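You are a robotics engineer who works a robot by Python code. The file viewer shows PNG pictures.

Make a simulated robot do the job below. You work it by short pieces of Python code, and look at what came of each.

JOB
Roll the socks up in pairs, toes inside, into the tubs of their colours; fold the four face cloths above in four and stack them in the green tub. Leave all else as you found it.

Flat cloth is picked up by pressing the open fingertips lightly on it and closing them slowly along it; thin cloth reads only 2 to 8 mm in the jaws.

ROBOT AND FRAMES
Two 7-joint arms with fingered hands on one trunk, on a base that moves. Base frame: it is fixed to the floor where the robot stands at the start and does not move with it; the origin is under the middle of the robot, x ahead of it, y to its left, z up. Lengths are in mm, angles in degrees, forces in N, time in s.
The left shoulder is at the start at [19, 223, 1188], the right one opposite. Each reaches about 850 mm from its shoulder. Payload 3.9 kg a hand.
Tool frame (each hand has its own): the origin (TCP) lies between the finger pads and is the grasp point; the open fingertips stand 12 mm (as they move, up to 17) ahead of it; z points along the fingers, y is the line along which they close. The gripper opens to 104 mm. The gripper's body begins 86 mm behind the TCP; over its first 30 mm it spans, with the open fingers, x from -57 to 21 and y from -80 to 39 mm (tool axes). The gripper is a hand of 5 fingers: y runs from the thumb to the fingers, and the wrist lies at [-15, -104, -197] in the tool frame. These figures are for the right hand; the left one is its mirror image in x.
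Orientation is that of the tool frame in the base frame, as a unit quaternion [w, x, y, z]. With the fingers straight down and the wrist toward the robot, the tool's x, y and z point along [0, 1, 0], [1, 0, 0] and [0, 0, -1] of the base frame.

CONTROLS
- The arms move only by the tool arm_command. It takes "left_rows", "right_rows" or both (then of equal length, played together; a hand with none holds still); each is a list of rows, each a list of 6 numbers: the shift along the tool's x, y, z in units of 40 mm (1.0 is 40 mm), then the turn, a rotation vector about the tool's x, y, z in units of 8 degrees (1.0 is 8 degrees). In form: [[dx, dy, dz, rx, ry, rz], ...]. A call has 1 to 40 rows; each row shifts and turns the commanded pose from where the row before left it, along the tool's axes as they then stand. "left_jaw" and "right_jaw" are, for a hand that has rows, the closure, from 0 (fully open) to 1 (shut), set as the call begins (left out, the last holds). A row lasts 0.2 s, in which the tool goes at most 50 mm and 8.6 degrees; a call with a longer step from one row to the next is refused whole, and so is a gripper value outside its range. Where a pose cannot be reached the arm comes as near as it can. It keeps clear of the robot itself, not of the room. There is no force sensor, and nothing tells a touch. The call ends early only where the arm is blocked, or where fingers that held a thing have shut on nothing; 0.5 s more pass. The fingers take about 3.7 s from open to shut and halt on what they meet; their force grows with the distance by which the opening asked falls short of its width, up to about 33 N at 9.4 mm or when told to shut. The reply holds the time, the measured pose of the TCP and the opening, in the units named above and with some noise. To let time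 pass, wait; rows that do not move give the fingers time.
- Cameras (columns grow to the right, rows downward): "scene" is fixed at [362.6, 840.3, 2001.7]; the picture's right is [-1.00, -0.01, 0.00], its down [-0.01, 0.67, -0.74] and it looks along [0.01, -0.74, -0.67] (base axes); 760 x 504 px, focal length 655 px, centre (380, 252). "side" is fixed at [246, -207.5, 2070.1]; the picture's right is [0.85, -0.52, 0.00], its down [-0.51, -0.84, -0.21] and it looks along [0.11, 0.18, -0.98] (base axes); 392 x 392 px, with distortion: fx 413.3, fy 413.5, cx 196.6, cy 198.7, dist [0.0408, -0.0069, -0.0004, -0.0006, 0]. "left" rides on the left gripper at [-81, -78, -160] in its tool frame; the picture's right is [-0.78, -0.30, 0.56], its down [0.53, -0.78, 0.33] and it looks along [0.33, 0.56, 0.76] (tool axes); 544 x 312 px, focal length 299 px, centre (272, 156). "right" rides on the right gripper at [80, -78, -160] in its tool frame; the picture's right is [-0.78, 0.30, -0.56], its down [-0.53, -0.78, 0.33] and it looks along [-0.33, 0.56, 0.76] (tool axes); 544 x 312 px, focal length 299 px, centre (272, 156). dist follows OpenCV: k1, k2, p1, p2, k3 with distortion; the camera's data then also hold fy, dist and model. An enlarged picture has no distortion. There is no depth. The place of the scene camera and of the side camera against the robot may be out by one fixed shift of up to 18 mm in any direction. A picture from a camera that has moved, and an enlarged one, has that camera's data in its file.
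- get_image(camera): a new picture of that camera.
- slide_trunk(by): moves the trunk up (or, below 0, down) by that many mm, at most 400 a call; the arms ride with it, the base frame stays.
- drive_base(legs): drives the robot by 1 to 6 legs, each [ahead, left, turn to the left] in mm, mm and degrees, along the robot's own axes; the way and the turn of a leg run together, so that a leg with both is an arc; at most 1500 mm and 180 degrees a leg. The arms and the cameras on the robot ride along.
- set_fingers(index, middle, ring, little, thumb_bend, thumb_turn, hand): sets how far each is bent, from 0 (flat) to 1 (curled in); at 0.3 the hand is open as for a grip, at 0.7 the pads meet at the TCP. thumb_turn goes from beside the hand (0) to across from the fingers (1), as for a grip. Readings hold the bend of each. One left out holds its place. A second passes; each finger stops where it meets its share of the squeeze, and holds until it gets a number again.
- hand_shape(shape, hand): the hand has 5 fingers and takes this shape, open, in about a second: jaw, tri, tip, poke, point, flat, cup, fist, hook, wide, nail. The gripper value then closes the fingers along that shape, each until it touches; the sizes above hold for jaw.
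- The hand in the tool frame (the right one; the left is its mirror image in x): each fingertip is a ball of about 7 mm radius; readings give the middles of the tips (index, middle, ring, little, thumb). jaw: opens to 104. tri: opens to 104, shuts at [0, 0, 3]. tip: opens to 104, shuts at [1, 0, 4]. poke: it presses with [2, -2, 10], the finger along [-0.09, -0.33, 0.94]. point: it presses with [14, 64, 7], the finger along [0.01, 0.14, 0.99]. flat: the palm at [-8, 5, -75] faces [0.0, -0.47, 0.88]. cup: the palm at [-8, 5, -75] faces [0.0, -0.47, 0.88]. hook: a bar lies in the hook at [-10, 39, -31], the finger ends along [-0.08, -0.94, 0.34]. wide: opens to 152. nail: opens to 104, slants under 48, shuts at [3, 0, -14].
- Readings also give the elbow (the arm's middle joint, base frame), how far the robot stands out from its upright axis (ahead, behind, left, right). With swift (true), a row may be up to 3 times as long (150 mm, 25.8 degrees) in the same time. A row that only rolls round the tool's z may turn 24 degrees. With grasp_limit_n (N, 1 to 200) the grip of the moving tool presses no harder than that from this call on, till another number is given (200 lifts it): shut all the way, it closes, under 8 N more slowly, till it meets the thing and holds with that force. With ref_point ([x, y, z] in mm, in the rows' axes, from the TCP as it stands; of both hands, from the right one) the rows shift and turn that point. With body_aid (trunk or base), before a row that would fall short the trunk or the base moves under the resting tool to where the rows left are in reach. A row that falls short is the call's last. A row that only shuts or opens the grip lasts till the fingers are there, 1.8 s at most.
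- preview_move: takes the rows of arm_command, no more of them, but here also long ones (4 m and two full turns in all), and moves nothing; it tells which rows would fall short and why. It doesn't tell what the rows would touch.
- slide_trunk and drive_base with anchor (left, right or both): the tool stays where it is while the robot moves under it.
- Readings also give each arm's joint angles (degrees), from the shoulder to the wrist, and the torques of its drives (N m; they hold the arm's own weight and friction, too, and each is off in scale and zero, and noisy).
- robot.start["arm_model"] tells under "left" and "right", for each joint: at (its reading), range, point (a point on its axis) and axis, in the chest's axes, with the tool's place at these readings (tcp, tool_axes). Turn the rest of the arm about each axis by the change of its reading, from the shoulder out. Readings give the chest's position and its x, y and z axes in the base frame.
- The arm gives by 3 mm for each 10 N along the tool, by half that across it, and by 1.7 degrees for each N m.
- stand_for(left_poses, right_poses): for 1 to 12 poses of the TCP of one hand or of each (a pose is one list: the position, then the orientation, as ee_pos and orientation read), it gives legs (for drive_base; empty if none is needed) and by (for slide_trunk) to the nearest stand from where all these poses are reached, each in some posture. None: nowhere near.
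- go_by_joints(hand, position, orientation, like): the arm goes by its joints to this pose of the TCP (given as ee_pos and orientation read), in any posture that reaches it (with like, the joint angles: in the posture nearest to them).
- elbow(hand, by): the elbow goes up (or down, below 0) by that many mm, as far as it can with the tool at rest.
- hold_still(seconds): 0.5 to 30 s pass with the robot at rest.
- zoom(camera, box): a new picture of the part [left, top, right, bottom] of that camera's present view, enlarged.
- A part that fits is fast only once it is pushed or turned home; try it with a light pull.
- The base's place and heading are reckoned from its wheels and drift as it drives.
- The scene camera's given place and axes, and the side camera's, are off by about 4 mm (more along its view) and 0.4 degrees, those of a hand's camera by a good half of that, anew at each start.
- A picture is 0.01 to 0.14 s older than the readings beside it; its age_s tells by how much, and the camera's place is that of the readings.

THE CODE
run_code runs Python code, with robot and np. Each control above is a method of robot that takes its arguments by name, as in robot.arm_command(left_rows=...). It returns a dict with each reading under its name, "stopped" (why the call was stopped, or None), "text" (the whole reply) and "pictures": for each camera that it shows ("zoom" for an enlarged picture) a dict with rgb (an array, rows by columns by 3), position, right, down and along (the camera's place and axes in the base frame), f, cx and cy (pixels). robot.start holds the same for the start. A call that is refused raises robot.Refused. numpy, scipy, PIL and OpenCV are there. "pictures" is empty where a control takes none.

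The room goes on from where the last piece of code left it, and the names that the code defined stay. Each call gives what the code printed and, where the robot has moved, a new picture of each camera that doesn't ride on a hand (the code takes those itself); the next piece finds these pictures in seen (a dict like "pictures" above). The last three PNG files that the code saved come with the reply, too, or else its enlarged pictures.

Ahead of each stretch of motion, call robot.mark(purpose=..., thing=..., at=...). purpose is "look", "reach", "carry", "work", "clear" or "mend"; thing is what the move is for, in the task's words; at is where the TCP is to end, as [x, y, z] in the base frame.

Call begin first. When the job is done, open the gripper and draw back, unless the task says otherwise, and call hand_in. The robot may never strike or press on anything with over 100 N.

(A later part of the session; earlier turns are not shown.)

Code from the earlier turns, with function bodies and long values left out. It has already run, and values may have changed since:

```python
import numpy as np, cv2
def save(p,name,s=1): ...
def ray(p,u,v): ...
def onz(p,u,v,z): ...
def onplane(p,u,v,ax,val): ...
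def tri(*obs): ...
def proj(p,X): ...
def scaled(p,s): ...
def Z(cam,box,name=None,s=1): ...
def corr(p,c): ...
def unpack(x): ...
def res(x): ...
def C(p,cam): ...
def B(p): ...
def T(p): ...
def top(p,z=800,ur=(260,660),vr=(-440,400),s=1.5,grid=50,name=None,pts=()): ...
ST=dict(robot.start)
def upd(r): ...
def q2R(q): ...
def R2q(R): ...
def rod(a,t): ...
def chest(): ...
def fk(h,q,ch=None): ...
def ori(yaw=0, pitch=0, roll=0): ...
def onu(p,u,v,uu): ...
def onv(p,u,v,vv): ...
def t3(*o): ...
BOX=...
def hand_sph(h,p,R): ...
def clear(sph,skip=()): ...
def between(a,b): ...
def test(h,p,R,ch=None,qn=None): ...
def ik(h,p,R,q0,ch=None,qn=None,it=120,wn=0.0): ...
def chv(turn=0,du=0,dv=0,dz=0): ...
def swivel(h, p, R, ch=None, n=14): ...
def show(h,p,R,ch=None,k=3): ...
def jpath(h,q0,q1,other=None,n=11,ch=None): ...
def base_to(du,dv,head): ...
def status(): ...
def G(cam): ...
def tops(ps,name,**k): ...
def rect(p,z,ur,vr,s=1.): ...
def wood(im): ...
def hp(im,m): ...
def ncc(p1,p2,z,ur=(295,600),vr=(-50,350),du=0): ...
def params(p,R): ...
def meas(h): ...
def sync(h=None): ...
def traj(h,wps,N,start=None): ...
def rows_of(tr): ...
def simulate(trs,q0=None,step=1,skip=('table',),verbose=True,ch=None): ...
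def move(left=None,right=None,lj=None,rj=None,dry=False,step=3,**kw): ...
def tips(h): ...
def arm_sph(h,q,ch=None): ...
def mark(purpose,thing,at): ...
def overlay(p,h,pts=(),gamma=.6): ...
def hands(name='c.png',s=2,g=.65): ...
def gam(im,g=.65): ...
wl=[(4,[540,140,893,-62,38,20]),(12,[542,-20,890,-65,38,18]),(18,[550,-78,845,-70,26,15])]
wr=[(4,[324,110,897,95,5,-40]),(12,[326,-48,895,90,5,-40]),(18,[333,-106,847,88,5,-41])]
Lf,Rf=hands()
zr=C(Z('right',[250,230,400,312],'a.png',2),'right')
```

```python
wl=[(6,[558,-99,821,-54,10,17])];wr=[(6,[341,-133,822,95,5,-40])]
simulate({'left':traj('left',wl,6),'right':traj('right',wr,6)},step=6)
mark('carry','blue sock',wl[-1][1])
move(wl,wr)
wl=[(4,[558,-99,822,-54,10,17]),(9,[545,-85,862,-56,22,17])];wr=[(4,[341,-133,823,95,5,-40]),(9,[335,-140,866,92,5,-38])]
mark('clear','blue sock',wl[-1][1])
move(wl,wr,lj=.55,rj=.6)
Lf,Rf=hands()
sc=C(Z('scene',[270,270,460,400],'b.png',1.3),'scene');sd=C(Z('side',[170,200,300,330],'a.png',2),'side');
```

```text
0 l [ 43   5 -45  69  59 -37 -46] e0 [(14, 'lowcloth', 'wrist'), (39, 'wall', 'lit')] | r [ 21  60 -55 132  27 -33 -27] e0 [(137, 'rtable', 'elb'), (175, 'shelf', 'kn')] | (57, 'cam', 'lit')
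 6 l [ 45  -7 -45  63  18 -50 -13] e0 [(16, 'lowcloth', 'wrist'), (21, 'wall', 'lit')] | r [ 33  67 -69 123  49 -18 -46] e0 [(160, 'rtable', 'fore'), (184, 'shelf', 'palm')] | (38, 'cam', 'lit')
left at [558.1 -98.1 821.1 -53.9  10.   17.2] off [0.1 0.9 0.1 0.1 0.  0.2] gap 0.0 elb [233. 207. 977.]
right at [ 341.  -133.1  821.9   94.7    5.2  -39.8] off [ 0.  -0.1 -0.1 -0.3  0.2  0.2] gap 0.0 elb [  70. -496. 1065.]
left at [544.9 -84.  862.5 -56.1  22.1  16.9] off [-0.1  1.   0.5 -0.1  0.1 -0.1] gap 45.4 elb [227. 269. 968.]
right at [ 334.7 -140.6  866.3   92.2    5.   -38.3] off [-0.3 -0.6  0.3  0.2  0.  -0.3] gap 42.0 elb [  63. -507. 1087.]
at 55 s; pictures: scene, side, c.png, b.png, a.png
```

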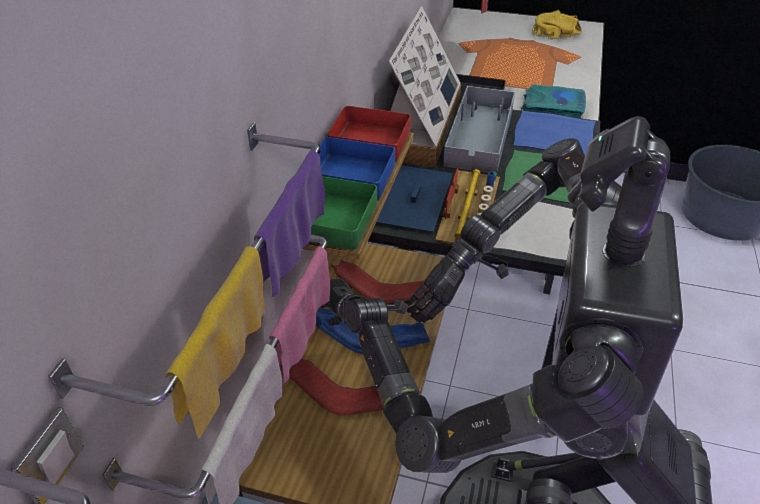

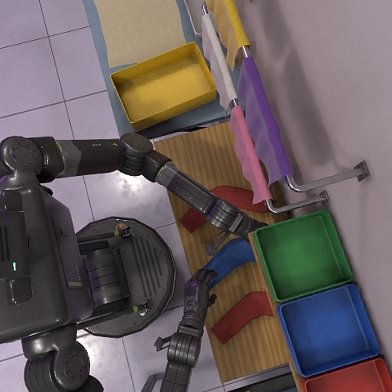

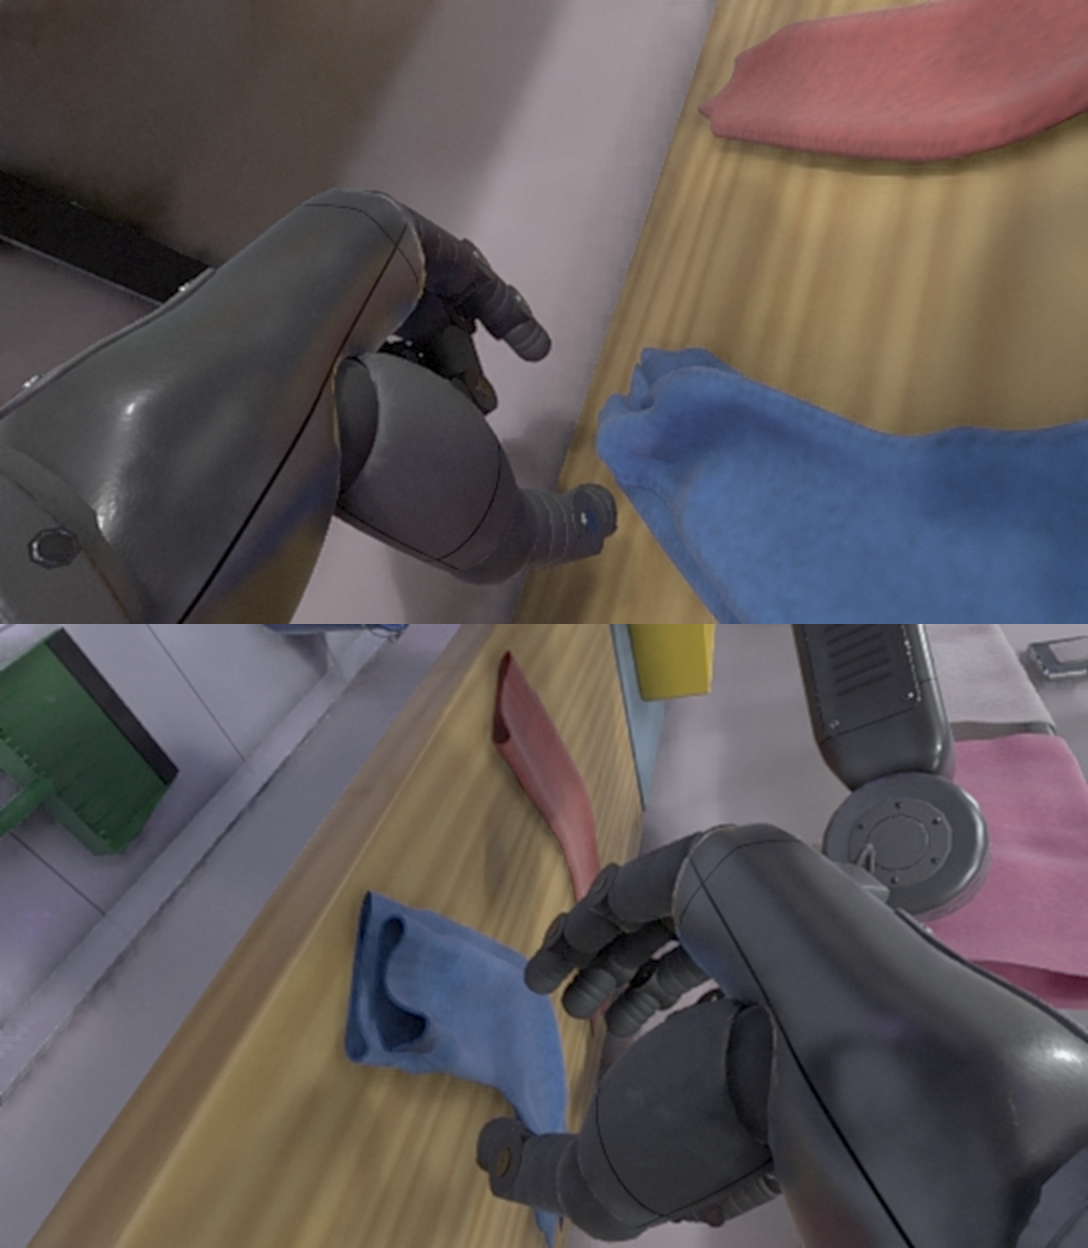

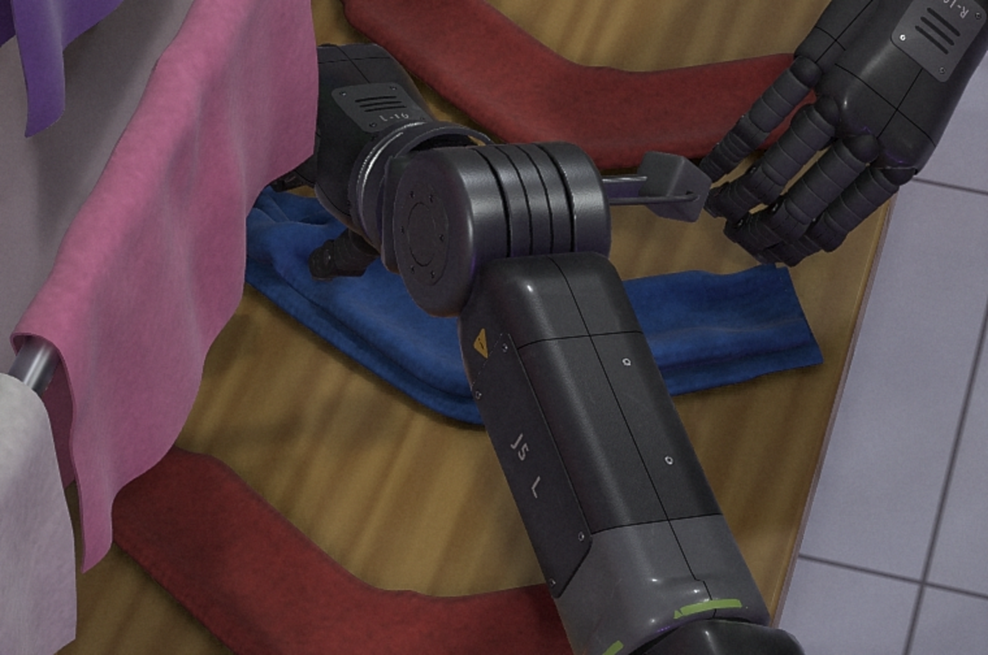

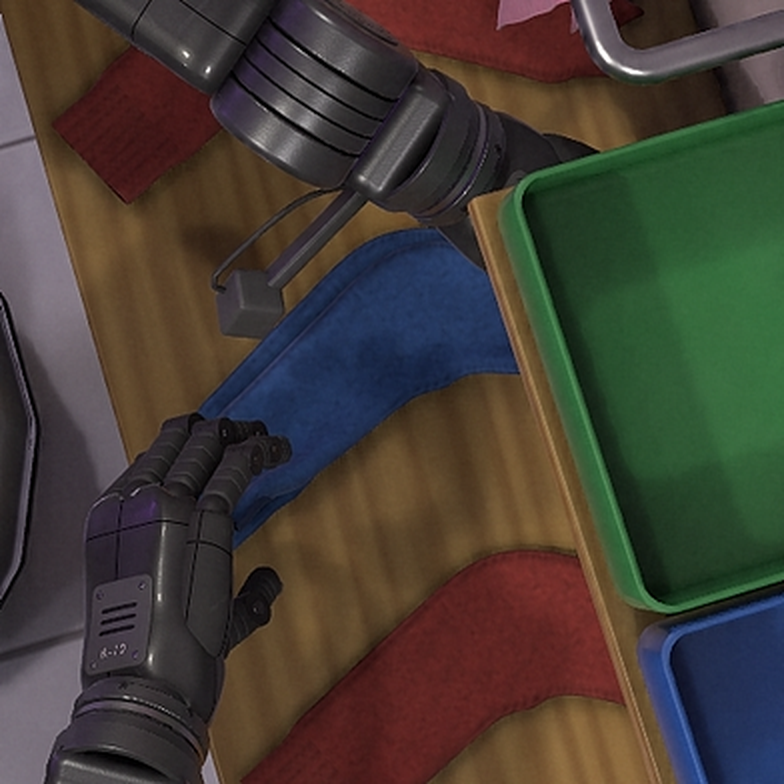

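```python
HIST=[]
for zq in (1074,1050,1030):
    print(zq,[T(onz(Lf,u,v,zq)).round() for u,v in((0,172),(0,238),(195,262),(165,302))])
print([onu(Lf,u,v,630) for u,v in((195,262),(165,302))])
Z('left',[0,0,200,200],'b.png',1.5)
im=G('left');z1=C(Z('left',[270,150,420,260]),'left');save(gam(scaled(z1,2)['rgb']),'c.png')
tops([Lf,sd,sc],'a.png',z=808,vr=(-200,20),ur=(280,650),s=2.2)
```

```text
1074 [array([ 704., -112., 1074.]), array([ 747.,  -91., 1074.]), array([1401., -235., 1074.]), array([1349., -158., 1074.])]
1050 [array([ 638., -101., 1050.]), array([ 673.,  -84., 1050.]), array([1197., -199., 1050.]), array([1155., -137., 1050.])]
1030 [array([ 584.,  -91., 1030.]), array([ 611.,  -77., 1030.]), array([1027., -169., 1030.]), array([ 994., -120., 1030.])]
[array([630., -99., 983.]), array([630., -81., 985.])]
at 55 s; pictures: b.png, c.png, a.png
```

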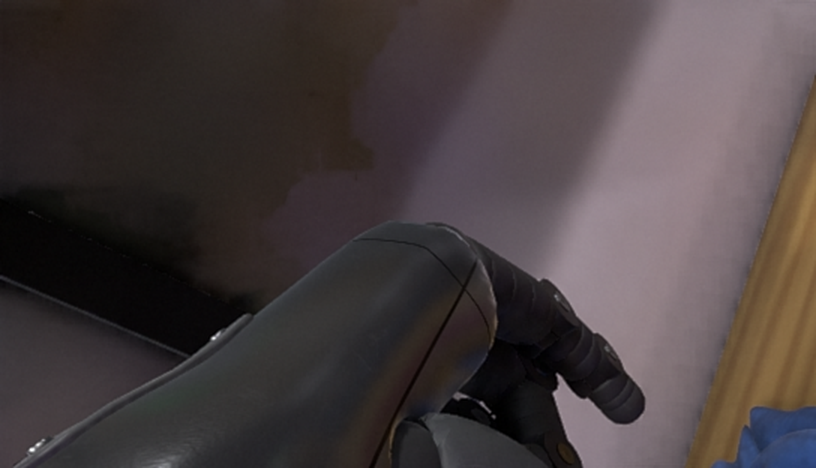

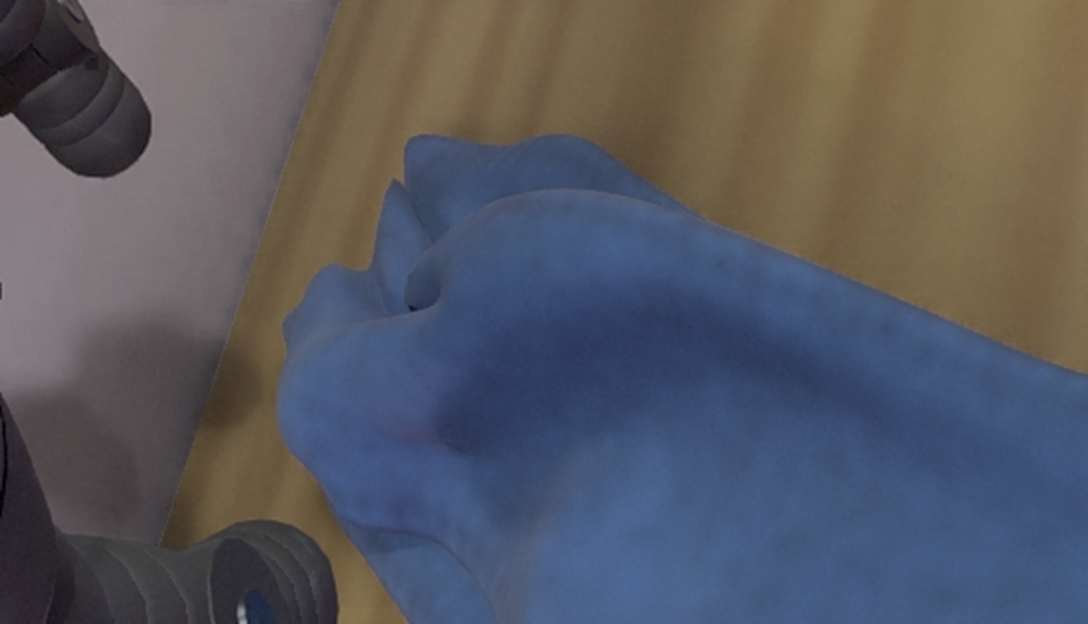

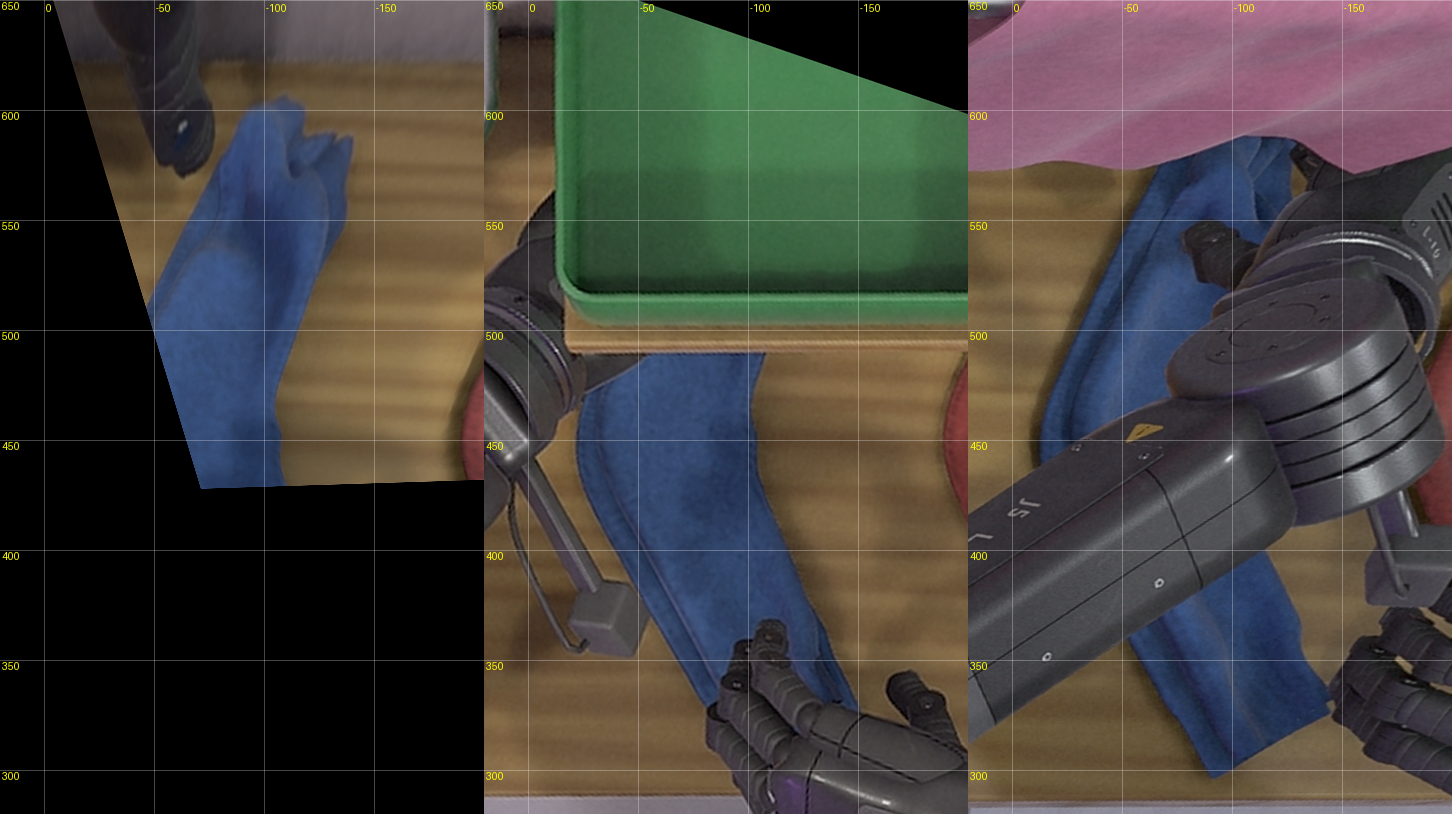

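```python
BOX['bracket']=([470,-102,1066],[637,-78,1076]);BOX['wall']=([631,-2000,0],[900,2000,3000])
def campose(h,a):
    R=ori(*a[3:]);p=B(a[:3]);s=1 if h=='right' else -1
    return dict(position=p+R@np.array([80.5*s,-78,-160]),right=R@np.array([-.776,.296*s,-.557*s]),down=R@np.array([-.535*s,-.777,.333]),along=R@np.array([-.334*s,.556,.76]),f=597.2,cx=544,cy=312)
for a in ([535,85,860,-72,38,5],[540,90,865,-65,35,0],[520,90,870,-55,35,5]):
    c=campose('left',a);print(a,T(c['position']).round(),[proj(c,B(x)).round() for x in([590,-120,810],[520,-90,820],[450,-57,820],[380,-90,820])])
wl=[(8,[535,90,865,-65,35,2])]
wr=[(6,[385,-165,885,55,8,-22]),(13,[500,-135,862,0,12,0]),(19,[566,-112,842,-25,3,8])]
move(wl,wr,dry=True,step=2);
```

```text
[535, 85, 860, -72, 38, 5] [397. 204. 932.] [array([663., 269.]), array([740., 227.]), array([875., 182.]), array([1058.,   44.])]
[540, 90, 865, -65, 35, 0] [401. 197. 951.] [array([681., 246.]), array([768., 214.]), array([915., 186.]), array([1124.,   57.])]
[520, 90, 870, -55, 35, 5] [356. 160. 950.] [array([729., 216.]), array([807., 194.]), array([951., 182.]), array([1228.,   27.])]
max step 32.2 8.9
 0 l [ 48   7 -58  79  23 -40   3] e0 [(21, 'lowcloth', 'flange'), (40, 'wall', 'lit')] | r [ 34  71 -64 131  50 -25 -39] e0 [(157, 'shelf', 'palm'), (171, 'bracket', 'kn')] | (26, 'cam', 'lit')
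 2 l [ 48  13 -59  81  32 -36  -1] e0 [(20, 'lowcloth', 'flange'), (40, 'wall', 'lit')] | r [ 33  70 -60 131  45 -30 -28] e0 [(144, 'shelf', 'kn'), (158, 'bracket', 'kn')] | (67, 'cam', 'lit')
 4 l [ 52  26 -65  83  63 -24 -18] e0 [(21, 'lowcloth', 'flange'), (42, 'tray', 'elb')] | r [ 31  66 -54 132  39 -40 -10] e0 [(117, 'shelf', 'kn'), (135, 'bracket', 'kn')] | (152, 'kn', 'lit')
 6 l [ 49  33 -60  79 107 -28 -60] e0 [(17, 'lowcloth', 'wrist'), (43, 'wall', 'lit')] | r [ 31  61 -49 130  35 -51   5] e0 [(96, 'shelf', 'palm'), (113, 'tubs', 'palm')] | (192, 'fm', 'fm')
 8 l [ 46  34 -53  76 116 -36 -71] e0 [(17, 'lowcloth', 'wrist'), (38, 'tray', 'fore')] | r [ 32  53 -46 125  30 -60  18] e0 [(80, 'shelf', 'palm'), (100, 'tubs', 'palm')] | (194, 'fm', 'fm')
10 l [ 46  34 -53  76 116 -36 -71] e0 [(17, 'lowcloth', 'wrist'), (38, 'tray', 'fore')] | r [ 32  43 -44 119  22 -68  31] e0 [(65, 'shelf', 'heel'), (84, 'tubs', 'heel')] | (180, 'fm', 'fm')
12 l [ 46  34 -53  76 116 -36 -71] e0 [(17, 'lowcloth', 'wrist'), (38, 'tray', 'fore')] | r [ 33  34 -42 111  13 -73  42] e0 [(56, 'shelf', 'flange'), (74, 'tubs', 'flange')] | (173, 'fm', 'kn')
14 l [ 46  34 -53  76 116 -36 -71] e0 [(17, 'lowcloth', 'wrist'), (38, 'tray', 'fore')] | r [ 34  26 -41 104   6 -77  50] e0 [(43, 'shelf', 'wrist'), (58, 'tubs', 'wrist')] | (158, 'kn', 'cam')
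16 l [ 46  34 -53  76 116 -36 -71] e0 [(17, 'lowcloth', 'wrist'), (38, 'tray', 'fore')] | r [ 38  19 -39  94   4 -80  56] e0 [(14, 'shelf', 'wrist'), (25, 'lowcloth', 'cam')] | (120, 'fm', 'cam')
18 l [ 46  34 -53  76 116 -36 -71] e0 [(17, 'lowcloth', 'wrist'), (38, 'tray', 'fore')] | r [ 41  14 -38  86   3 -82  61] e0 [(1, 'shelf', 'wrist'), (3, 'bracket', 'wrist')] | (102, 'fm', 'cam')
19 l [ 46  34 -53  76 116 -36 -71] e0 [(17, 'lowcloth', 'wrist'), (38, 'tray', 'fore')] | r [ 41  14 -37  84   3 -82  61] e0 [(1, 'bracket', 'wrist'), (1, 'shelf', 'wrist')] | (100, 'fm', 'cam')
every row is in reach
left fingertips at the last pose, as now bent (base frame): [[545.0, -80.0, 879.0], [542.0, -22.0, 902.0], [556.0, -12.0, 907.0], [566.0, -6.0, 912.0], [536.0, -30.0, 845.0]]
right fingertips at the last pose, as now bent (base frame): [[542.0, -271.0, 841.0], [531.0, -284.0, 838.0], [520.0, -298.0, 840.0], [510.0, -311.0, 850.0], [494.0, -239.0, 838.0]]
at 55 s; pictures: scene, side
```

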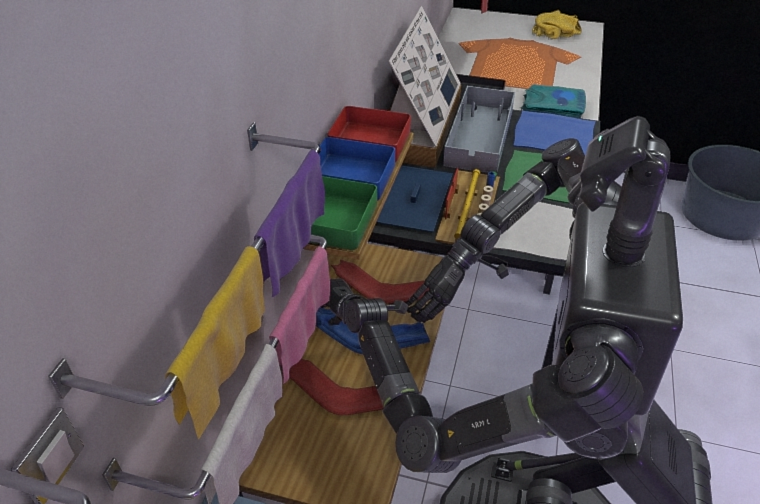

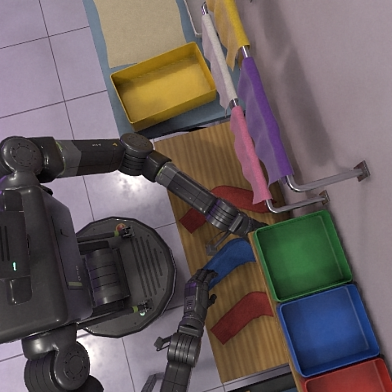

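```python
wl=[(8,[520,90,868,-55,33,6])]
wr=[(6,[385,-165,882,58,8,-22]),(14,[510,-132,852,0,16,2]),(18,[548,-110,842,-20,14,6])]
move(wl,wr,dry=True,step=3)
mark('reach','blue socks, toes',wr[-1][1])
upd(robot.hand_shape(shape='tip',hand='right'))
move(wl,wr,rj=0.64);status();print(ST['right_fingertips'])
Lf,Rf=hands()
```

```text
max step 32.5 8.0
 0 l [ 48   7 -58  79  23 -40   3] e0 [(21, 'lowcloth', 'flange'), (40, 'wall', 'lit')] | r [ 34  71 -64 131  50 -25 -39] e0 [(157, 'shelf', 'palm'), (171, 'bracket', 'kn')] | (26, 'cam', 'lit')
 3 l [ 45  18 -57  86  33 -35   0] e0 [(24, 'lowcloth', 'heel'), (34, 'tray', 'elb')] | r [ 33  69 -58 131  44 -34 -22] e0 [(132, 'shelf', 'kn'), (147, 'bracket', 'kn')] | (100, 'cam', 'fm')
 6 l [ 47  36 -62  92  60 -20 -12] e0 [(34, 'lowcloth', 'heel'), (45, 'tray', 'fore')] | r [ 32  62 -50 128  39 -47   1] e0 [(97, 'shelf', 'palm'), (115, 'tubs', 'palm')] | (185, 'kn', 'fm')
 9 l [ 50  42 -69  92  78 -13 -24] e0 [(37, 'lowcloth', 'heel'), (62, 'wall', 'lit')] | r [ 31  51 -46 122  30 -57  20] e0 [(79, 'shelf', 'heel'), (97, 'tubs', 'heel')] | (181, 'fm', 'fm')
12 l [ 50  42 -69  92  78 -13 -24] e0 [(37, 'lowcloth', 'heel'), (62, 'wall', 'lit')] | r [ 30  38 -42 112  16 -63  38] e0 [(69, 'shelf', 'flange'), (81, 'rtable', 'elb')] | (172, 'fm', 'fm')
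15 l [ 50  42 -69  92  78 -13 -24] e0 [(37, 'lowcloth', 'heel'), (62, 'wall', 'lit')] | r [ 31  25 -40 103   0 -71  52] e0 [(59, 'shelf', 'wrist'), (61, 'wall', 'fm')] | (133, 'kn', 'cam')
18 l [ 50  42 -69  92  78 -13 -24] e0 [(37, 'lowcloth', 'heel'), (62, 'wall', 'lit')] | r [ 34  15 -39  93  -9 -77  61] e0 [(26, 'lowcloth', 'cam'), (36, 'wall', 'fm')] | (83, 'kn', 'cam')
every row is in reach
left fingertips at the last pose, as now bent (base frame): [[535.0, -75.0, 881.0], [519.0, -20.0, 907.0], [531.0, -8.0, 913.0], [539.0, 0.0, 918.0], [517.0, -27.0, 848.0]]
right fingertips at the last pose, as now bent (base frame): [[526.0, -262.0, 846.0], [516.0, -276.0, 844.0], [507.0, -291.0, 846.0], [496.0, -303.0, 857.0], [477.0, -235.0, 832.0]]
left at [520.5  91.3 867.4 -54.8  33.2   5.9] off [ 0.5  1.3 -0.6  0.2  0.2 -0.1] gap 45.4 elb [ 182.  450. 1026.]
right at [ 548.  -110.4  842.3  -19.9   14.1    5.9] off [-0.  -0.4  0.3  0.1  0.1 -0.1] gap 34.6 elb [ 168. -276.  923.]
left tcp [520.5  91.3 867.4] gap 45.4 q [ 51  42 -70  92  78 -13 -24] elb [ 182.  450. 1026.] [(38, 'lowcloth', 'heel'), (56, 'table', 'thm'), (62, 'wall', 'lit')]
right tcp [ 548.  -110.4  842.3] gap 34.6 q [ 33  15 -38  94  -9 -77  60] elb [ 168. -276.  923.] [(26, 'lowcloth', 'cam'), (36, 'wall', 'fm'), (41, 'shelf', 'wrist')]
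t 61.1 base [-34.6  18.2] -14.9 chest z 1188.4 stopped None
[[0.2, 25.2, 3.9], [-9.1, -3.5, -46.8], [-25.8, -6.4, -55.5], [-36.1, -7.6, -60.5], [0.0, -26.7, 3.1]]
at 61 s; pictures: scene, side, c.png
```

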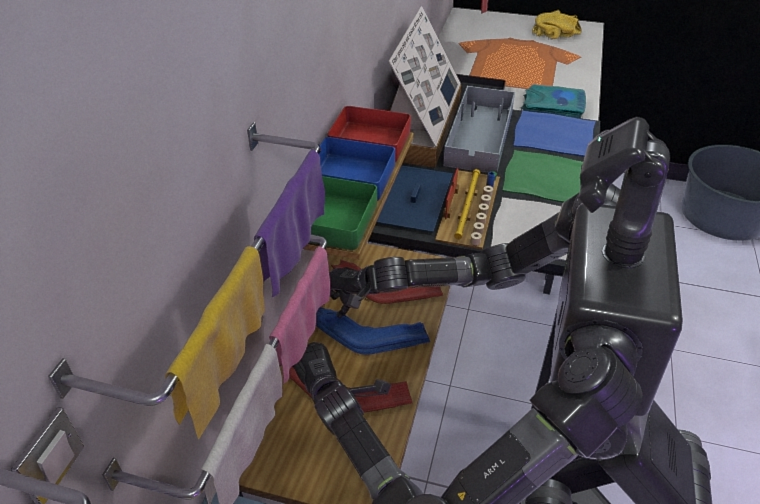

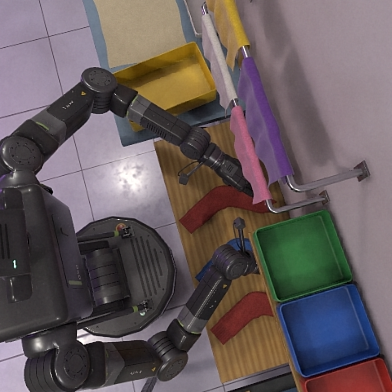

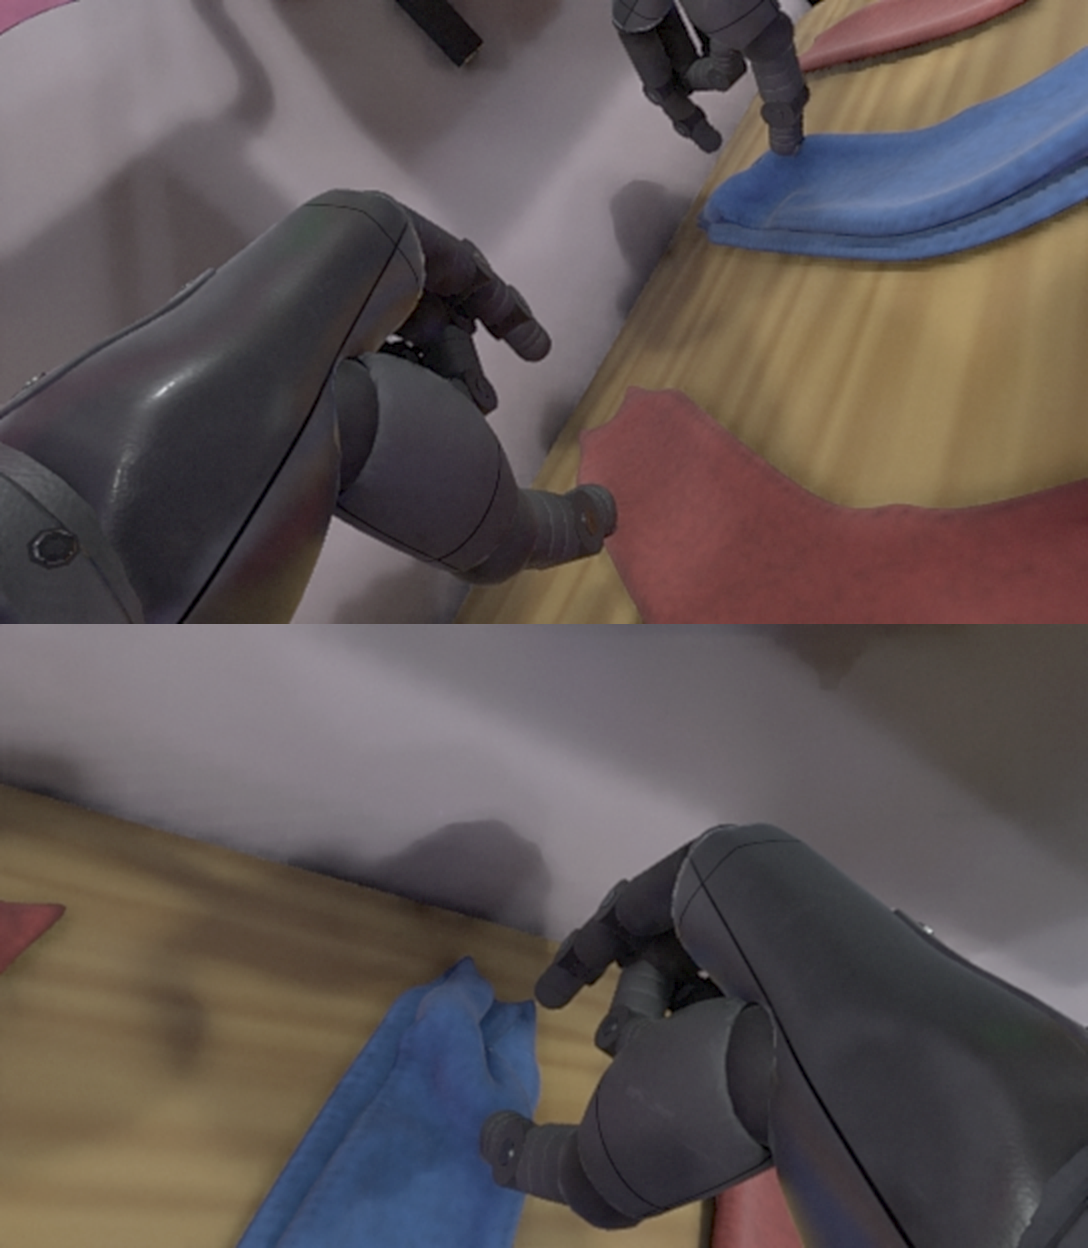

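```python
def view(cam,pt,half,name=None,s=2,g=.65):
    p=C(G(cam),cam);u,v=proj(p,B(pt));d=(B(pt)-p['position'])@p['along'];r=half*p['f']/d;H,W=p['rgb'].shape[:2];rx=min(r*W/H,W/2) if W>H else min(r,W/2);r=min(r,H/2)
    u=np.clip(u,rx,W-rx);v=np.clip(v,r,H-r)
    q=C(Z(cam,[u-rx,v-r,u+rx,v+r],s=s),cam)
    if name: save(gam(q['rgb'],g),name)
    return q
zl=view('left',[570,-110,815],50,'a.png');zr=view('right',[570,-110,815],45,'b.png')
top(zr,z=806,ur=(500,640),vr=(-170,-40),s=6,grid=10,name='c.png');
```

```text
at 61 s; pictures: a.png, b.png, c.png
```

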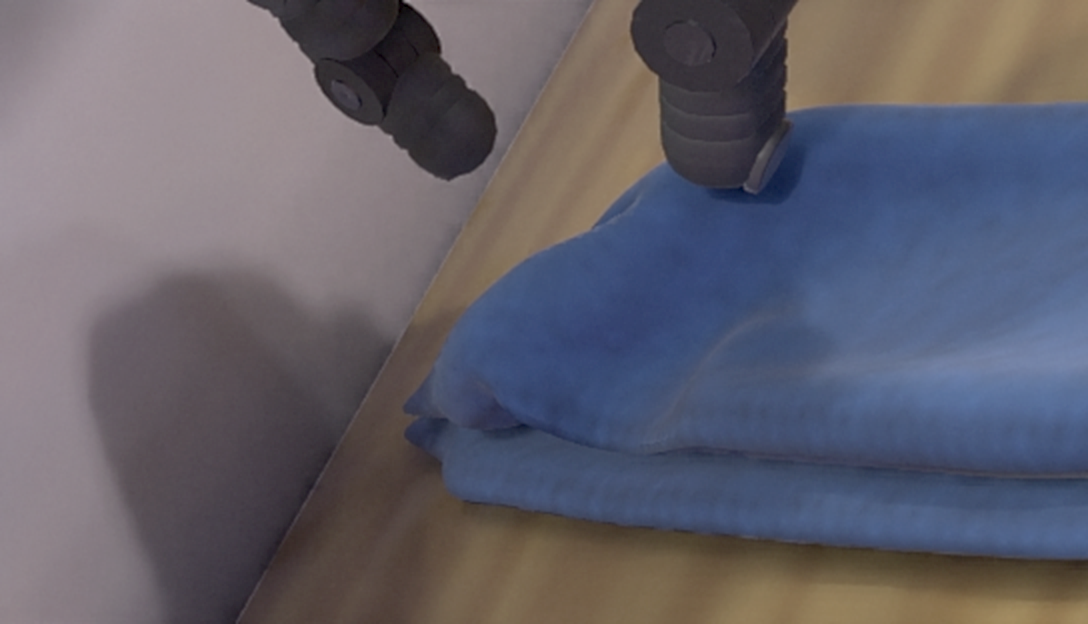

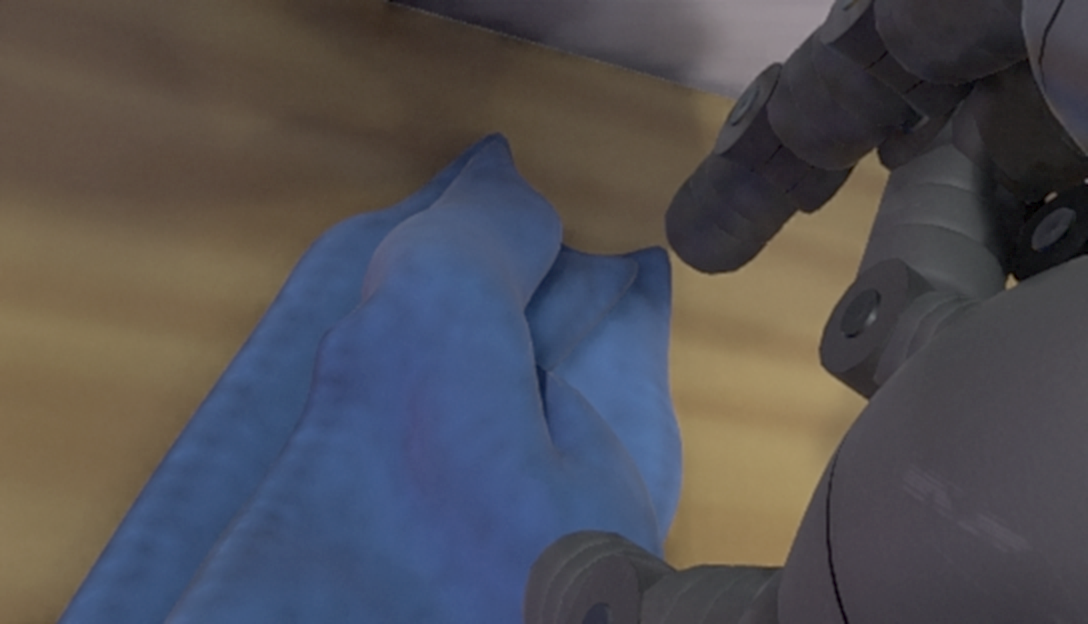

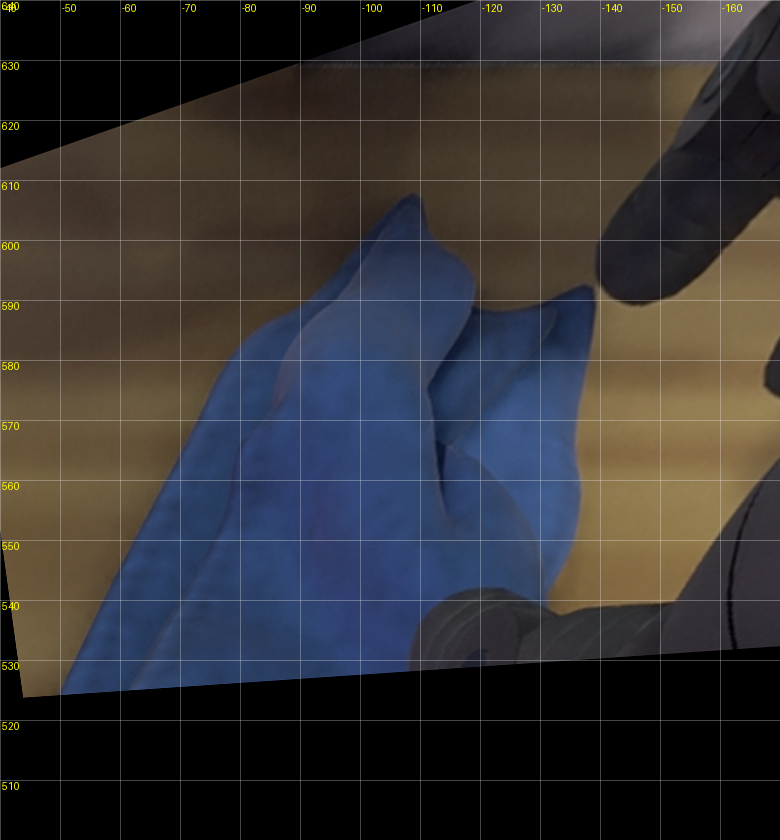

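```python
g=[565,-108,810.5,-25,1,6]
wr=[(3,[563,-108,833,-25,8,6]),(7,g)]
mark('reach','blue socks, toes',g)
move(right=wr);print(tips('right'))
a1=view('left',[560,-108,820],55);b1=view('right',[565,-108,815],50)
move(right=[(10,g)],rj=1,grasp_limit_n=7);print(tips('right'),ST['right_fingertips'])
a2=view('left',[560,-108,820],55);b2=view('right',[565,-108,815],50)
def grid(ps,name,cols=2,s=.75,g=.65):
    ims=[cv2.resize(gam(p['rgb'],g),(int(1088*s),int(624*s)),interpolation=cv2.INTER_AREA) if abs(p['rgb'].shape[1]/p['rgb'].shape[0]-1088/624)<.1 else fit(gam(p['rgb'],.8),int(1088*s),int(624*s)) for p in ps]
    while len(ims)%cols: ims.append(ims[0]*0)
    save(np.vstack([np.hstack(ims[i:i+cols]) for i in range(0,len(ims),cols)]),name)
def fit(im,W,H):
    k=min(W/im.shape[1],H/im.shape[0]);r=cv2.resize(im,(int(im.shape[1]*k),int(im.shape[0]*k)),interpolation=cv2.INTER_AREA);o=np.zeros((H,W,3),np.uint8);o[:r.shape[0],:r.shape[1]]=r;return o
grid([a1,b1,a2,b2],'a.png')
```

```text
right at [ 5.653e+02 -1.083e+02  8.146e+02 -2.490e+01  8.000e-01  6.000e+00] off [ 0.3 -0.3  4.1  0.1 -0.2 -0. ] gap 35.3 elb [ 198. -246.  940.]
[[ 588.5 -118.3  811.1]
 [ 555.7 -119.2  860.2]
 [ 545.6 -133.8  867. ]
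 [ 540.  -143.   870.9]
 [ 541.3  -98.3  811.4]]
right at [ 5.650e+02 -1.073e+02  8.144e+02 -2.470e+01  8.000e-01  6.100e+00] off [ 0.   0.7  3.9  0.3 -0.2  0.1] gap 0.2 elb [ 198. -245.  939.]
[[ 569.6 -106.5  811.2]
 [ 555.6 -119.6  872.4]
 [ 546.3 -133.1  877.5]
 [ 540.7 -145.2  879.6]
 [ 553.1 -101.5  811.2]] [[2.3, 3.7, 3.5], [-8.9, -2.6, -59.3], [-24.4, -5.3, -66.1], [-37.4, -5.3, -69.6], [0.0, -13.3, 3.0]]
at 67 s; pictures: scene, side, a.png
```

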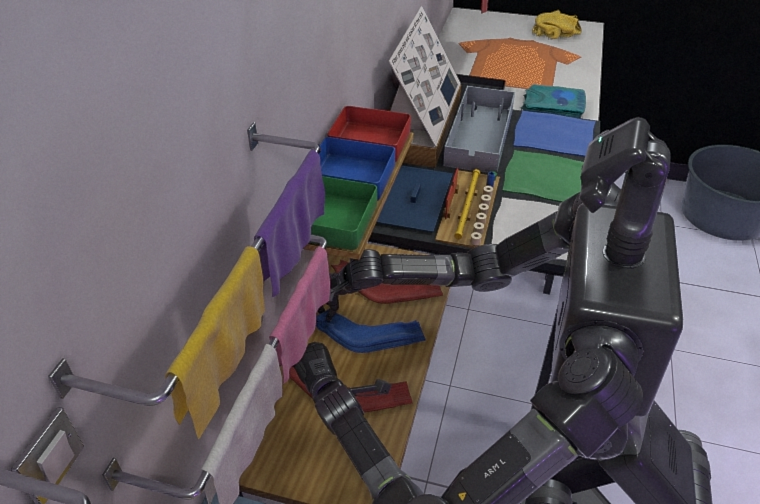

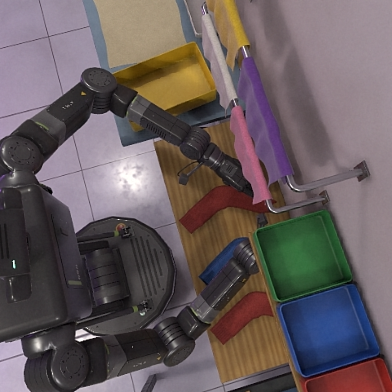

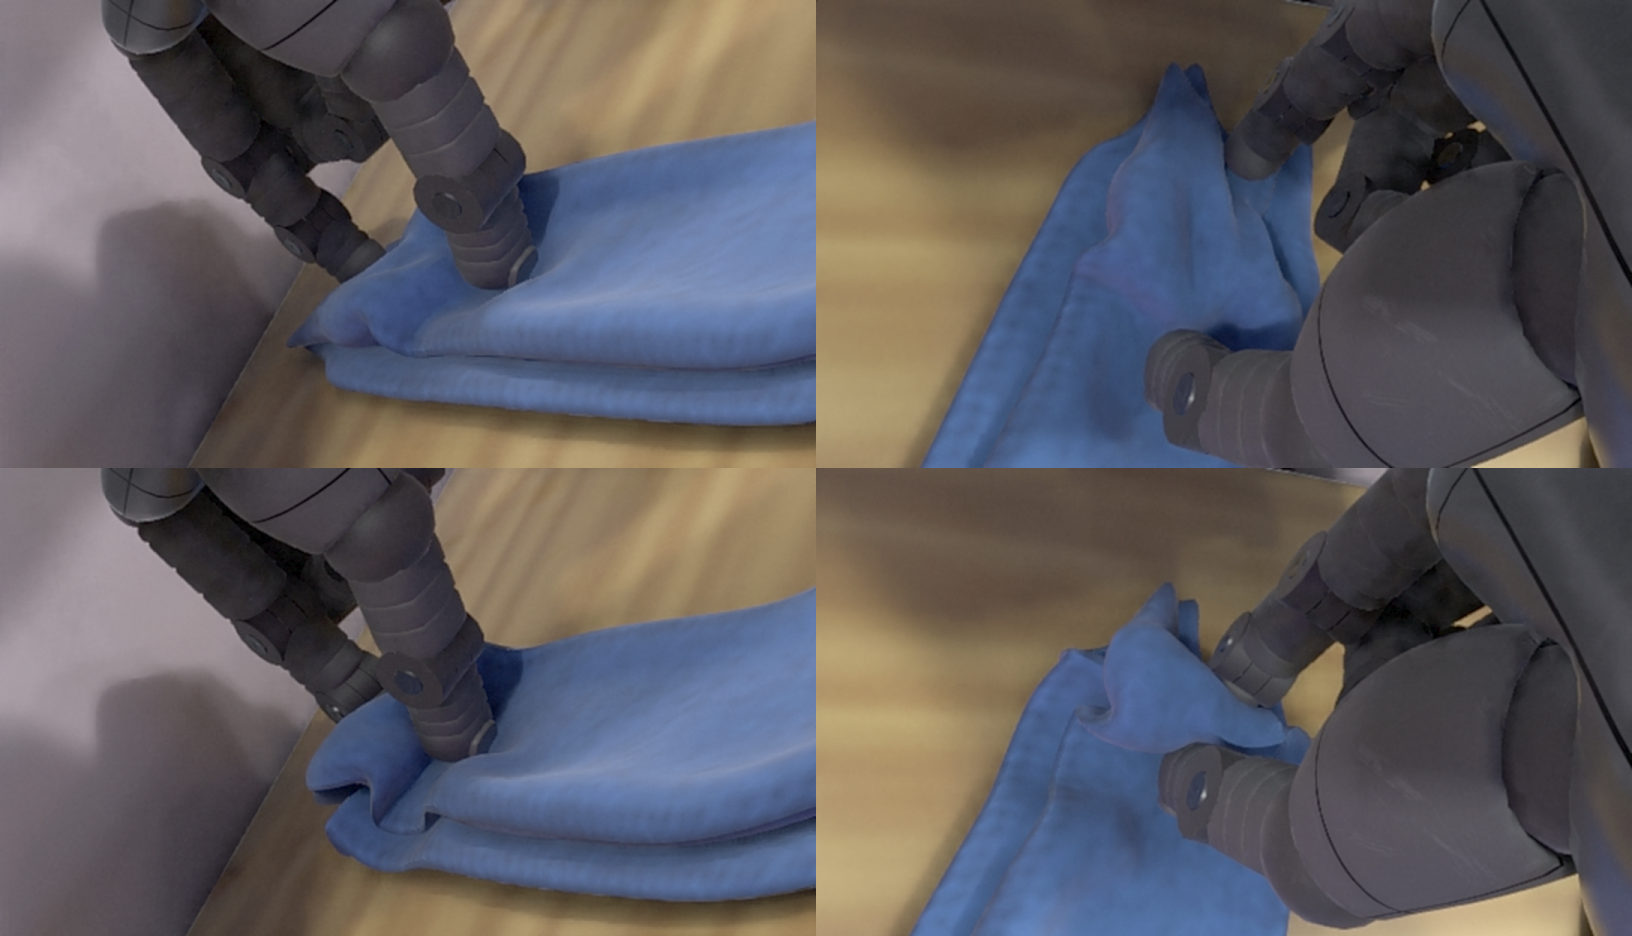

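```python
fF=np.array([.906,-.423])
def along(p0,d,f=None): f=fF if f is None else f; return list(np.array(p0[:2])-d*f)
P0=[565,-107.5]
wr=[(6,along(P0,8)+[840,-25,22,5])]
mark('work','blue socks, toes',wr[-1][1])
move(right=wr);print(tips('right'))
a1=view('left',[545,-100,825],60);b1=view('right',[555,-104,825],60);grid([a1,b1],'a.png',cols=1,s=1)
```

```text
right at [ 557.6 -104.4  840.6  -25.    21.9    5. ] off [-0.2 -0.2  0.6 -0.  -0.1  0. ] gap 0.2 elb [ 167. -259.  920.]
[[ 562.9 -104.   838.9]
 [ 529.8 -106.9  893.7]
 [ 518.9 -119.5  897.7]
 [ 512.5 -131.2  899.9]
 [ 548.2  -98.6  833.5]]
at 68 s; pictures: scene, side, a.png
```

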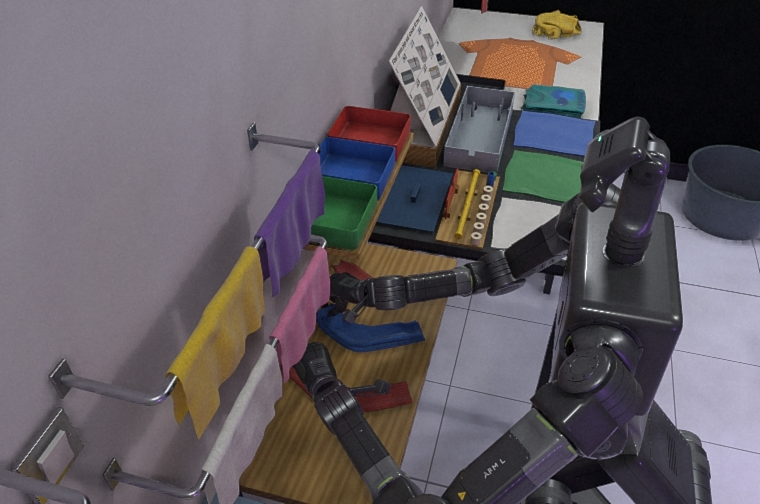

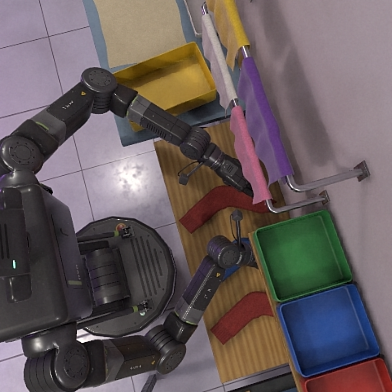

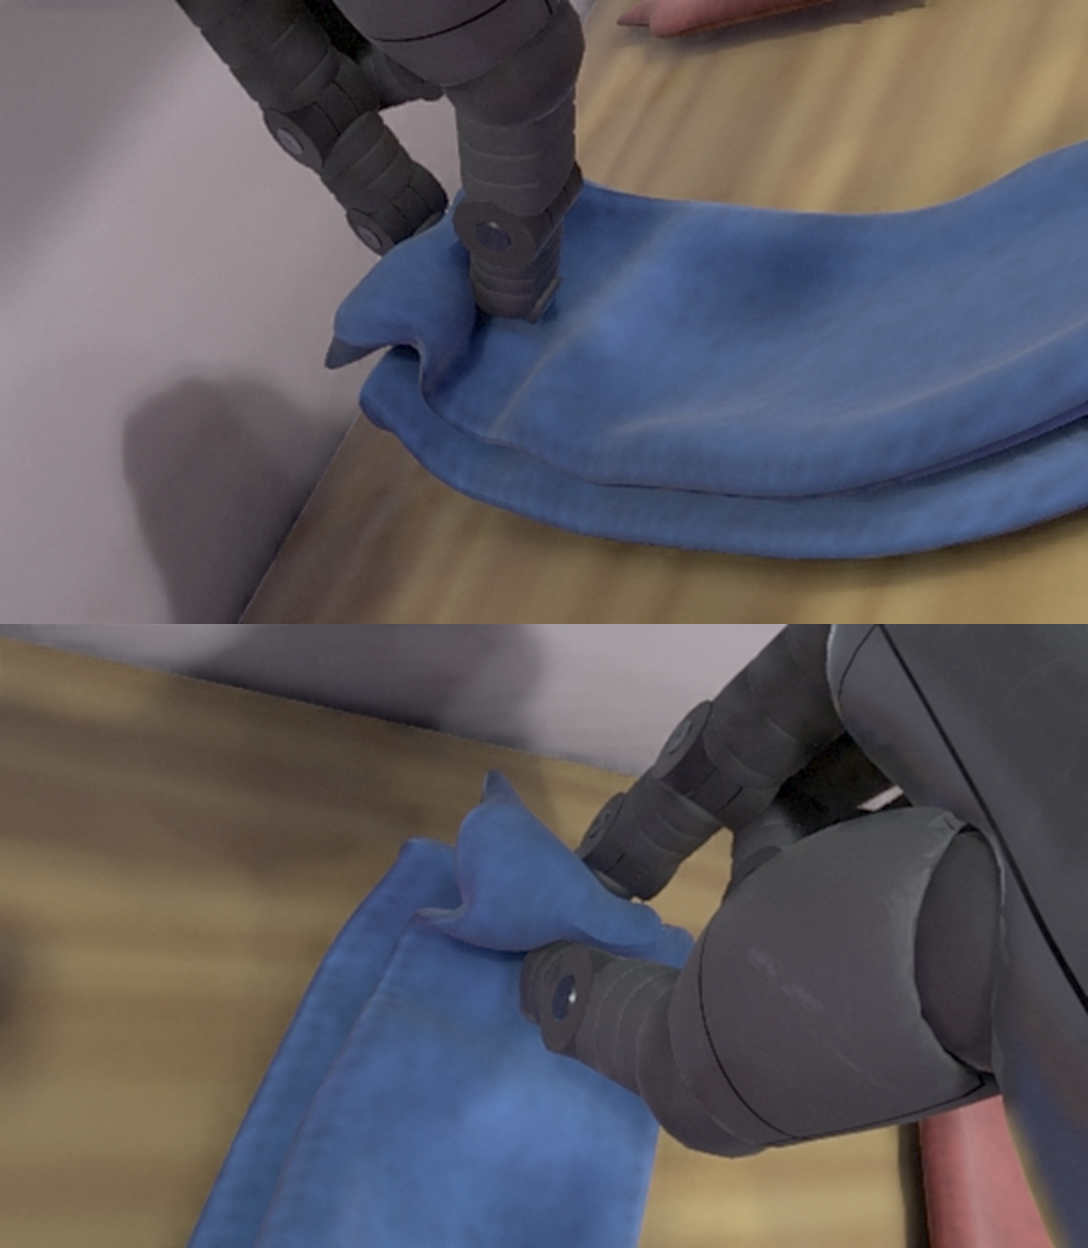

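```python
def rview(c,half=65,name='a.png'):
    a1=view('left',c,half);b1=view('right',c,half);grid([a1,b1],name,cols=1,s=1);HIST.append((ST['t'],a1,b1));return a1,b1
wr=[(5,along(P0,24)+[850,-25,44,4]),(10,along(P0,52)+[840,-25,54,3])]
tr=traj('right',wr,10);simulate({'right':tr},step=5,skip=())
mark('work','blue socks, toes',wr[-1][1])
move(right=wr);print(tips('right'))
rview([530,-92,825]);
```

```text
0 r [ 33  12 -42  90 -22 -76  68] e0 [(33, 'wall', 'fm'), (37, 'lowcloth', 'cam')] | (53, 'kn', 'cam')
 5 r [ 27  13 -52  90 -51 -73  84] e0 [(27, 'table', 'thm'), (66, 'wall', 'fm')] | (63, 'kn', 'cam')
10 r [ 24  12 -57  86 -66 -77  93] e0 [(6, 'table', 'thm'), (101, 'wall', 'fm')] | (85, 'thb', 'cam')
right at [517.3 -85.4 839.9 -25.   53.9   3.2] off [-0.6  0.1 -0.1  0.  -0.1  0.2] gap 0.5 elb [ 122. -257.  894.]
[[524.  -86.1 841.6]
 [467.7 -75.8 872.4]
 [455.2 -87.5 873.7]
 [447.6 -98.4 875.3]
 [512.9 -83.1 828.4]]
at 71 s; pictures: scene, side, a.png
```

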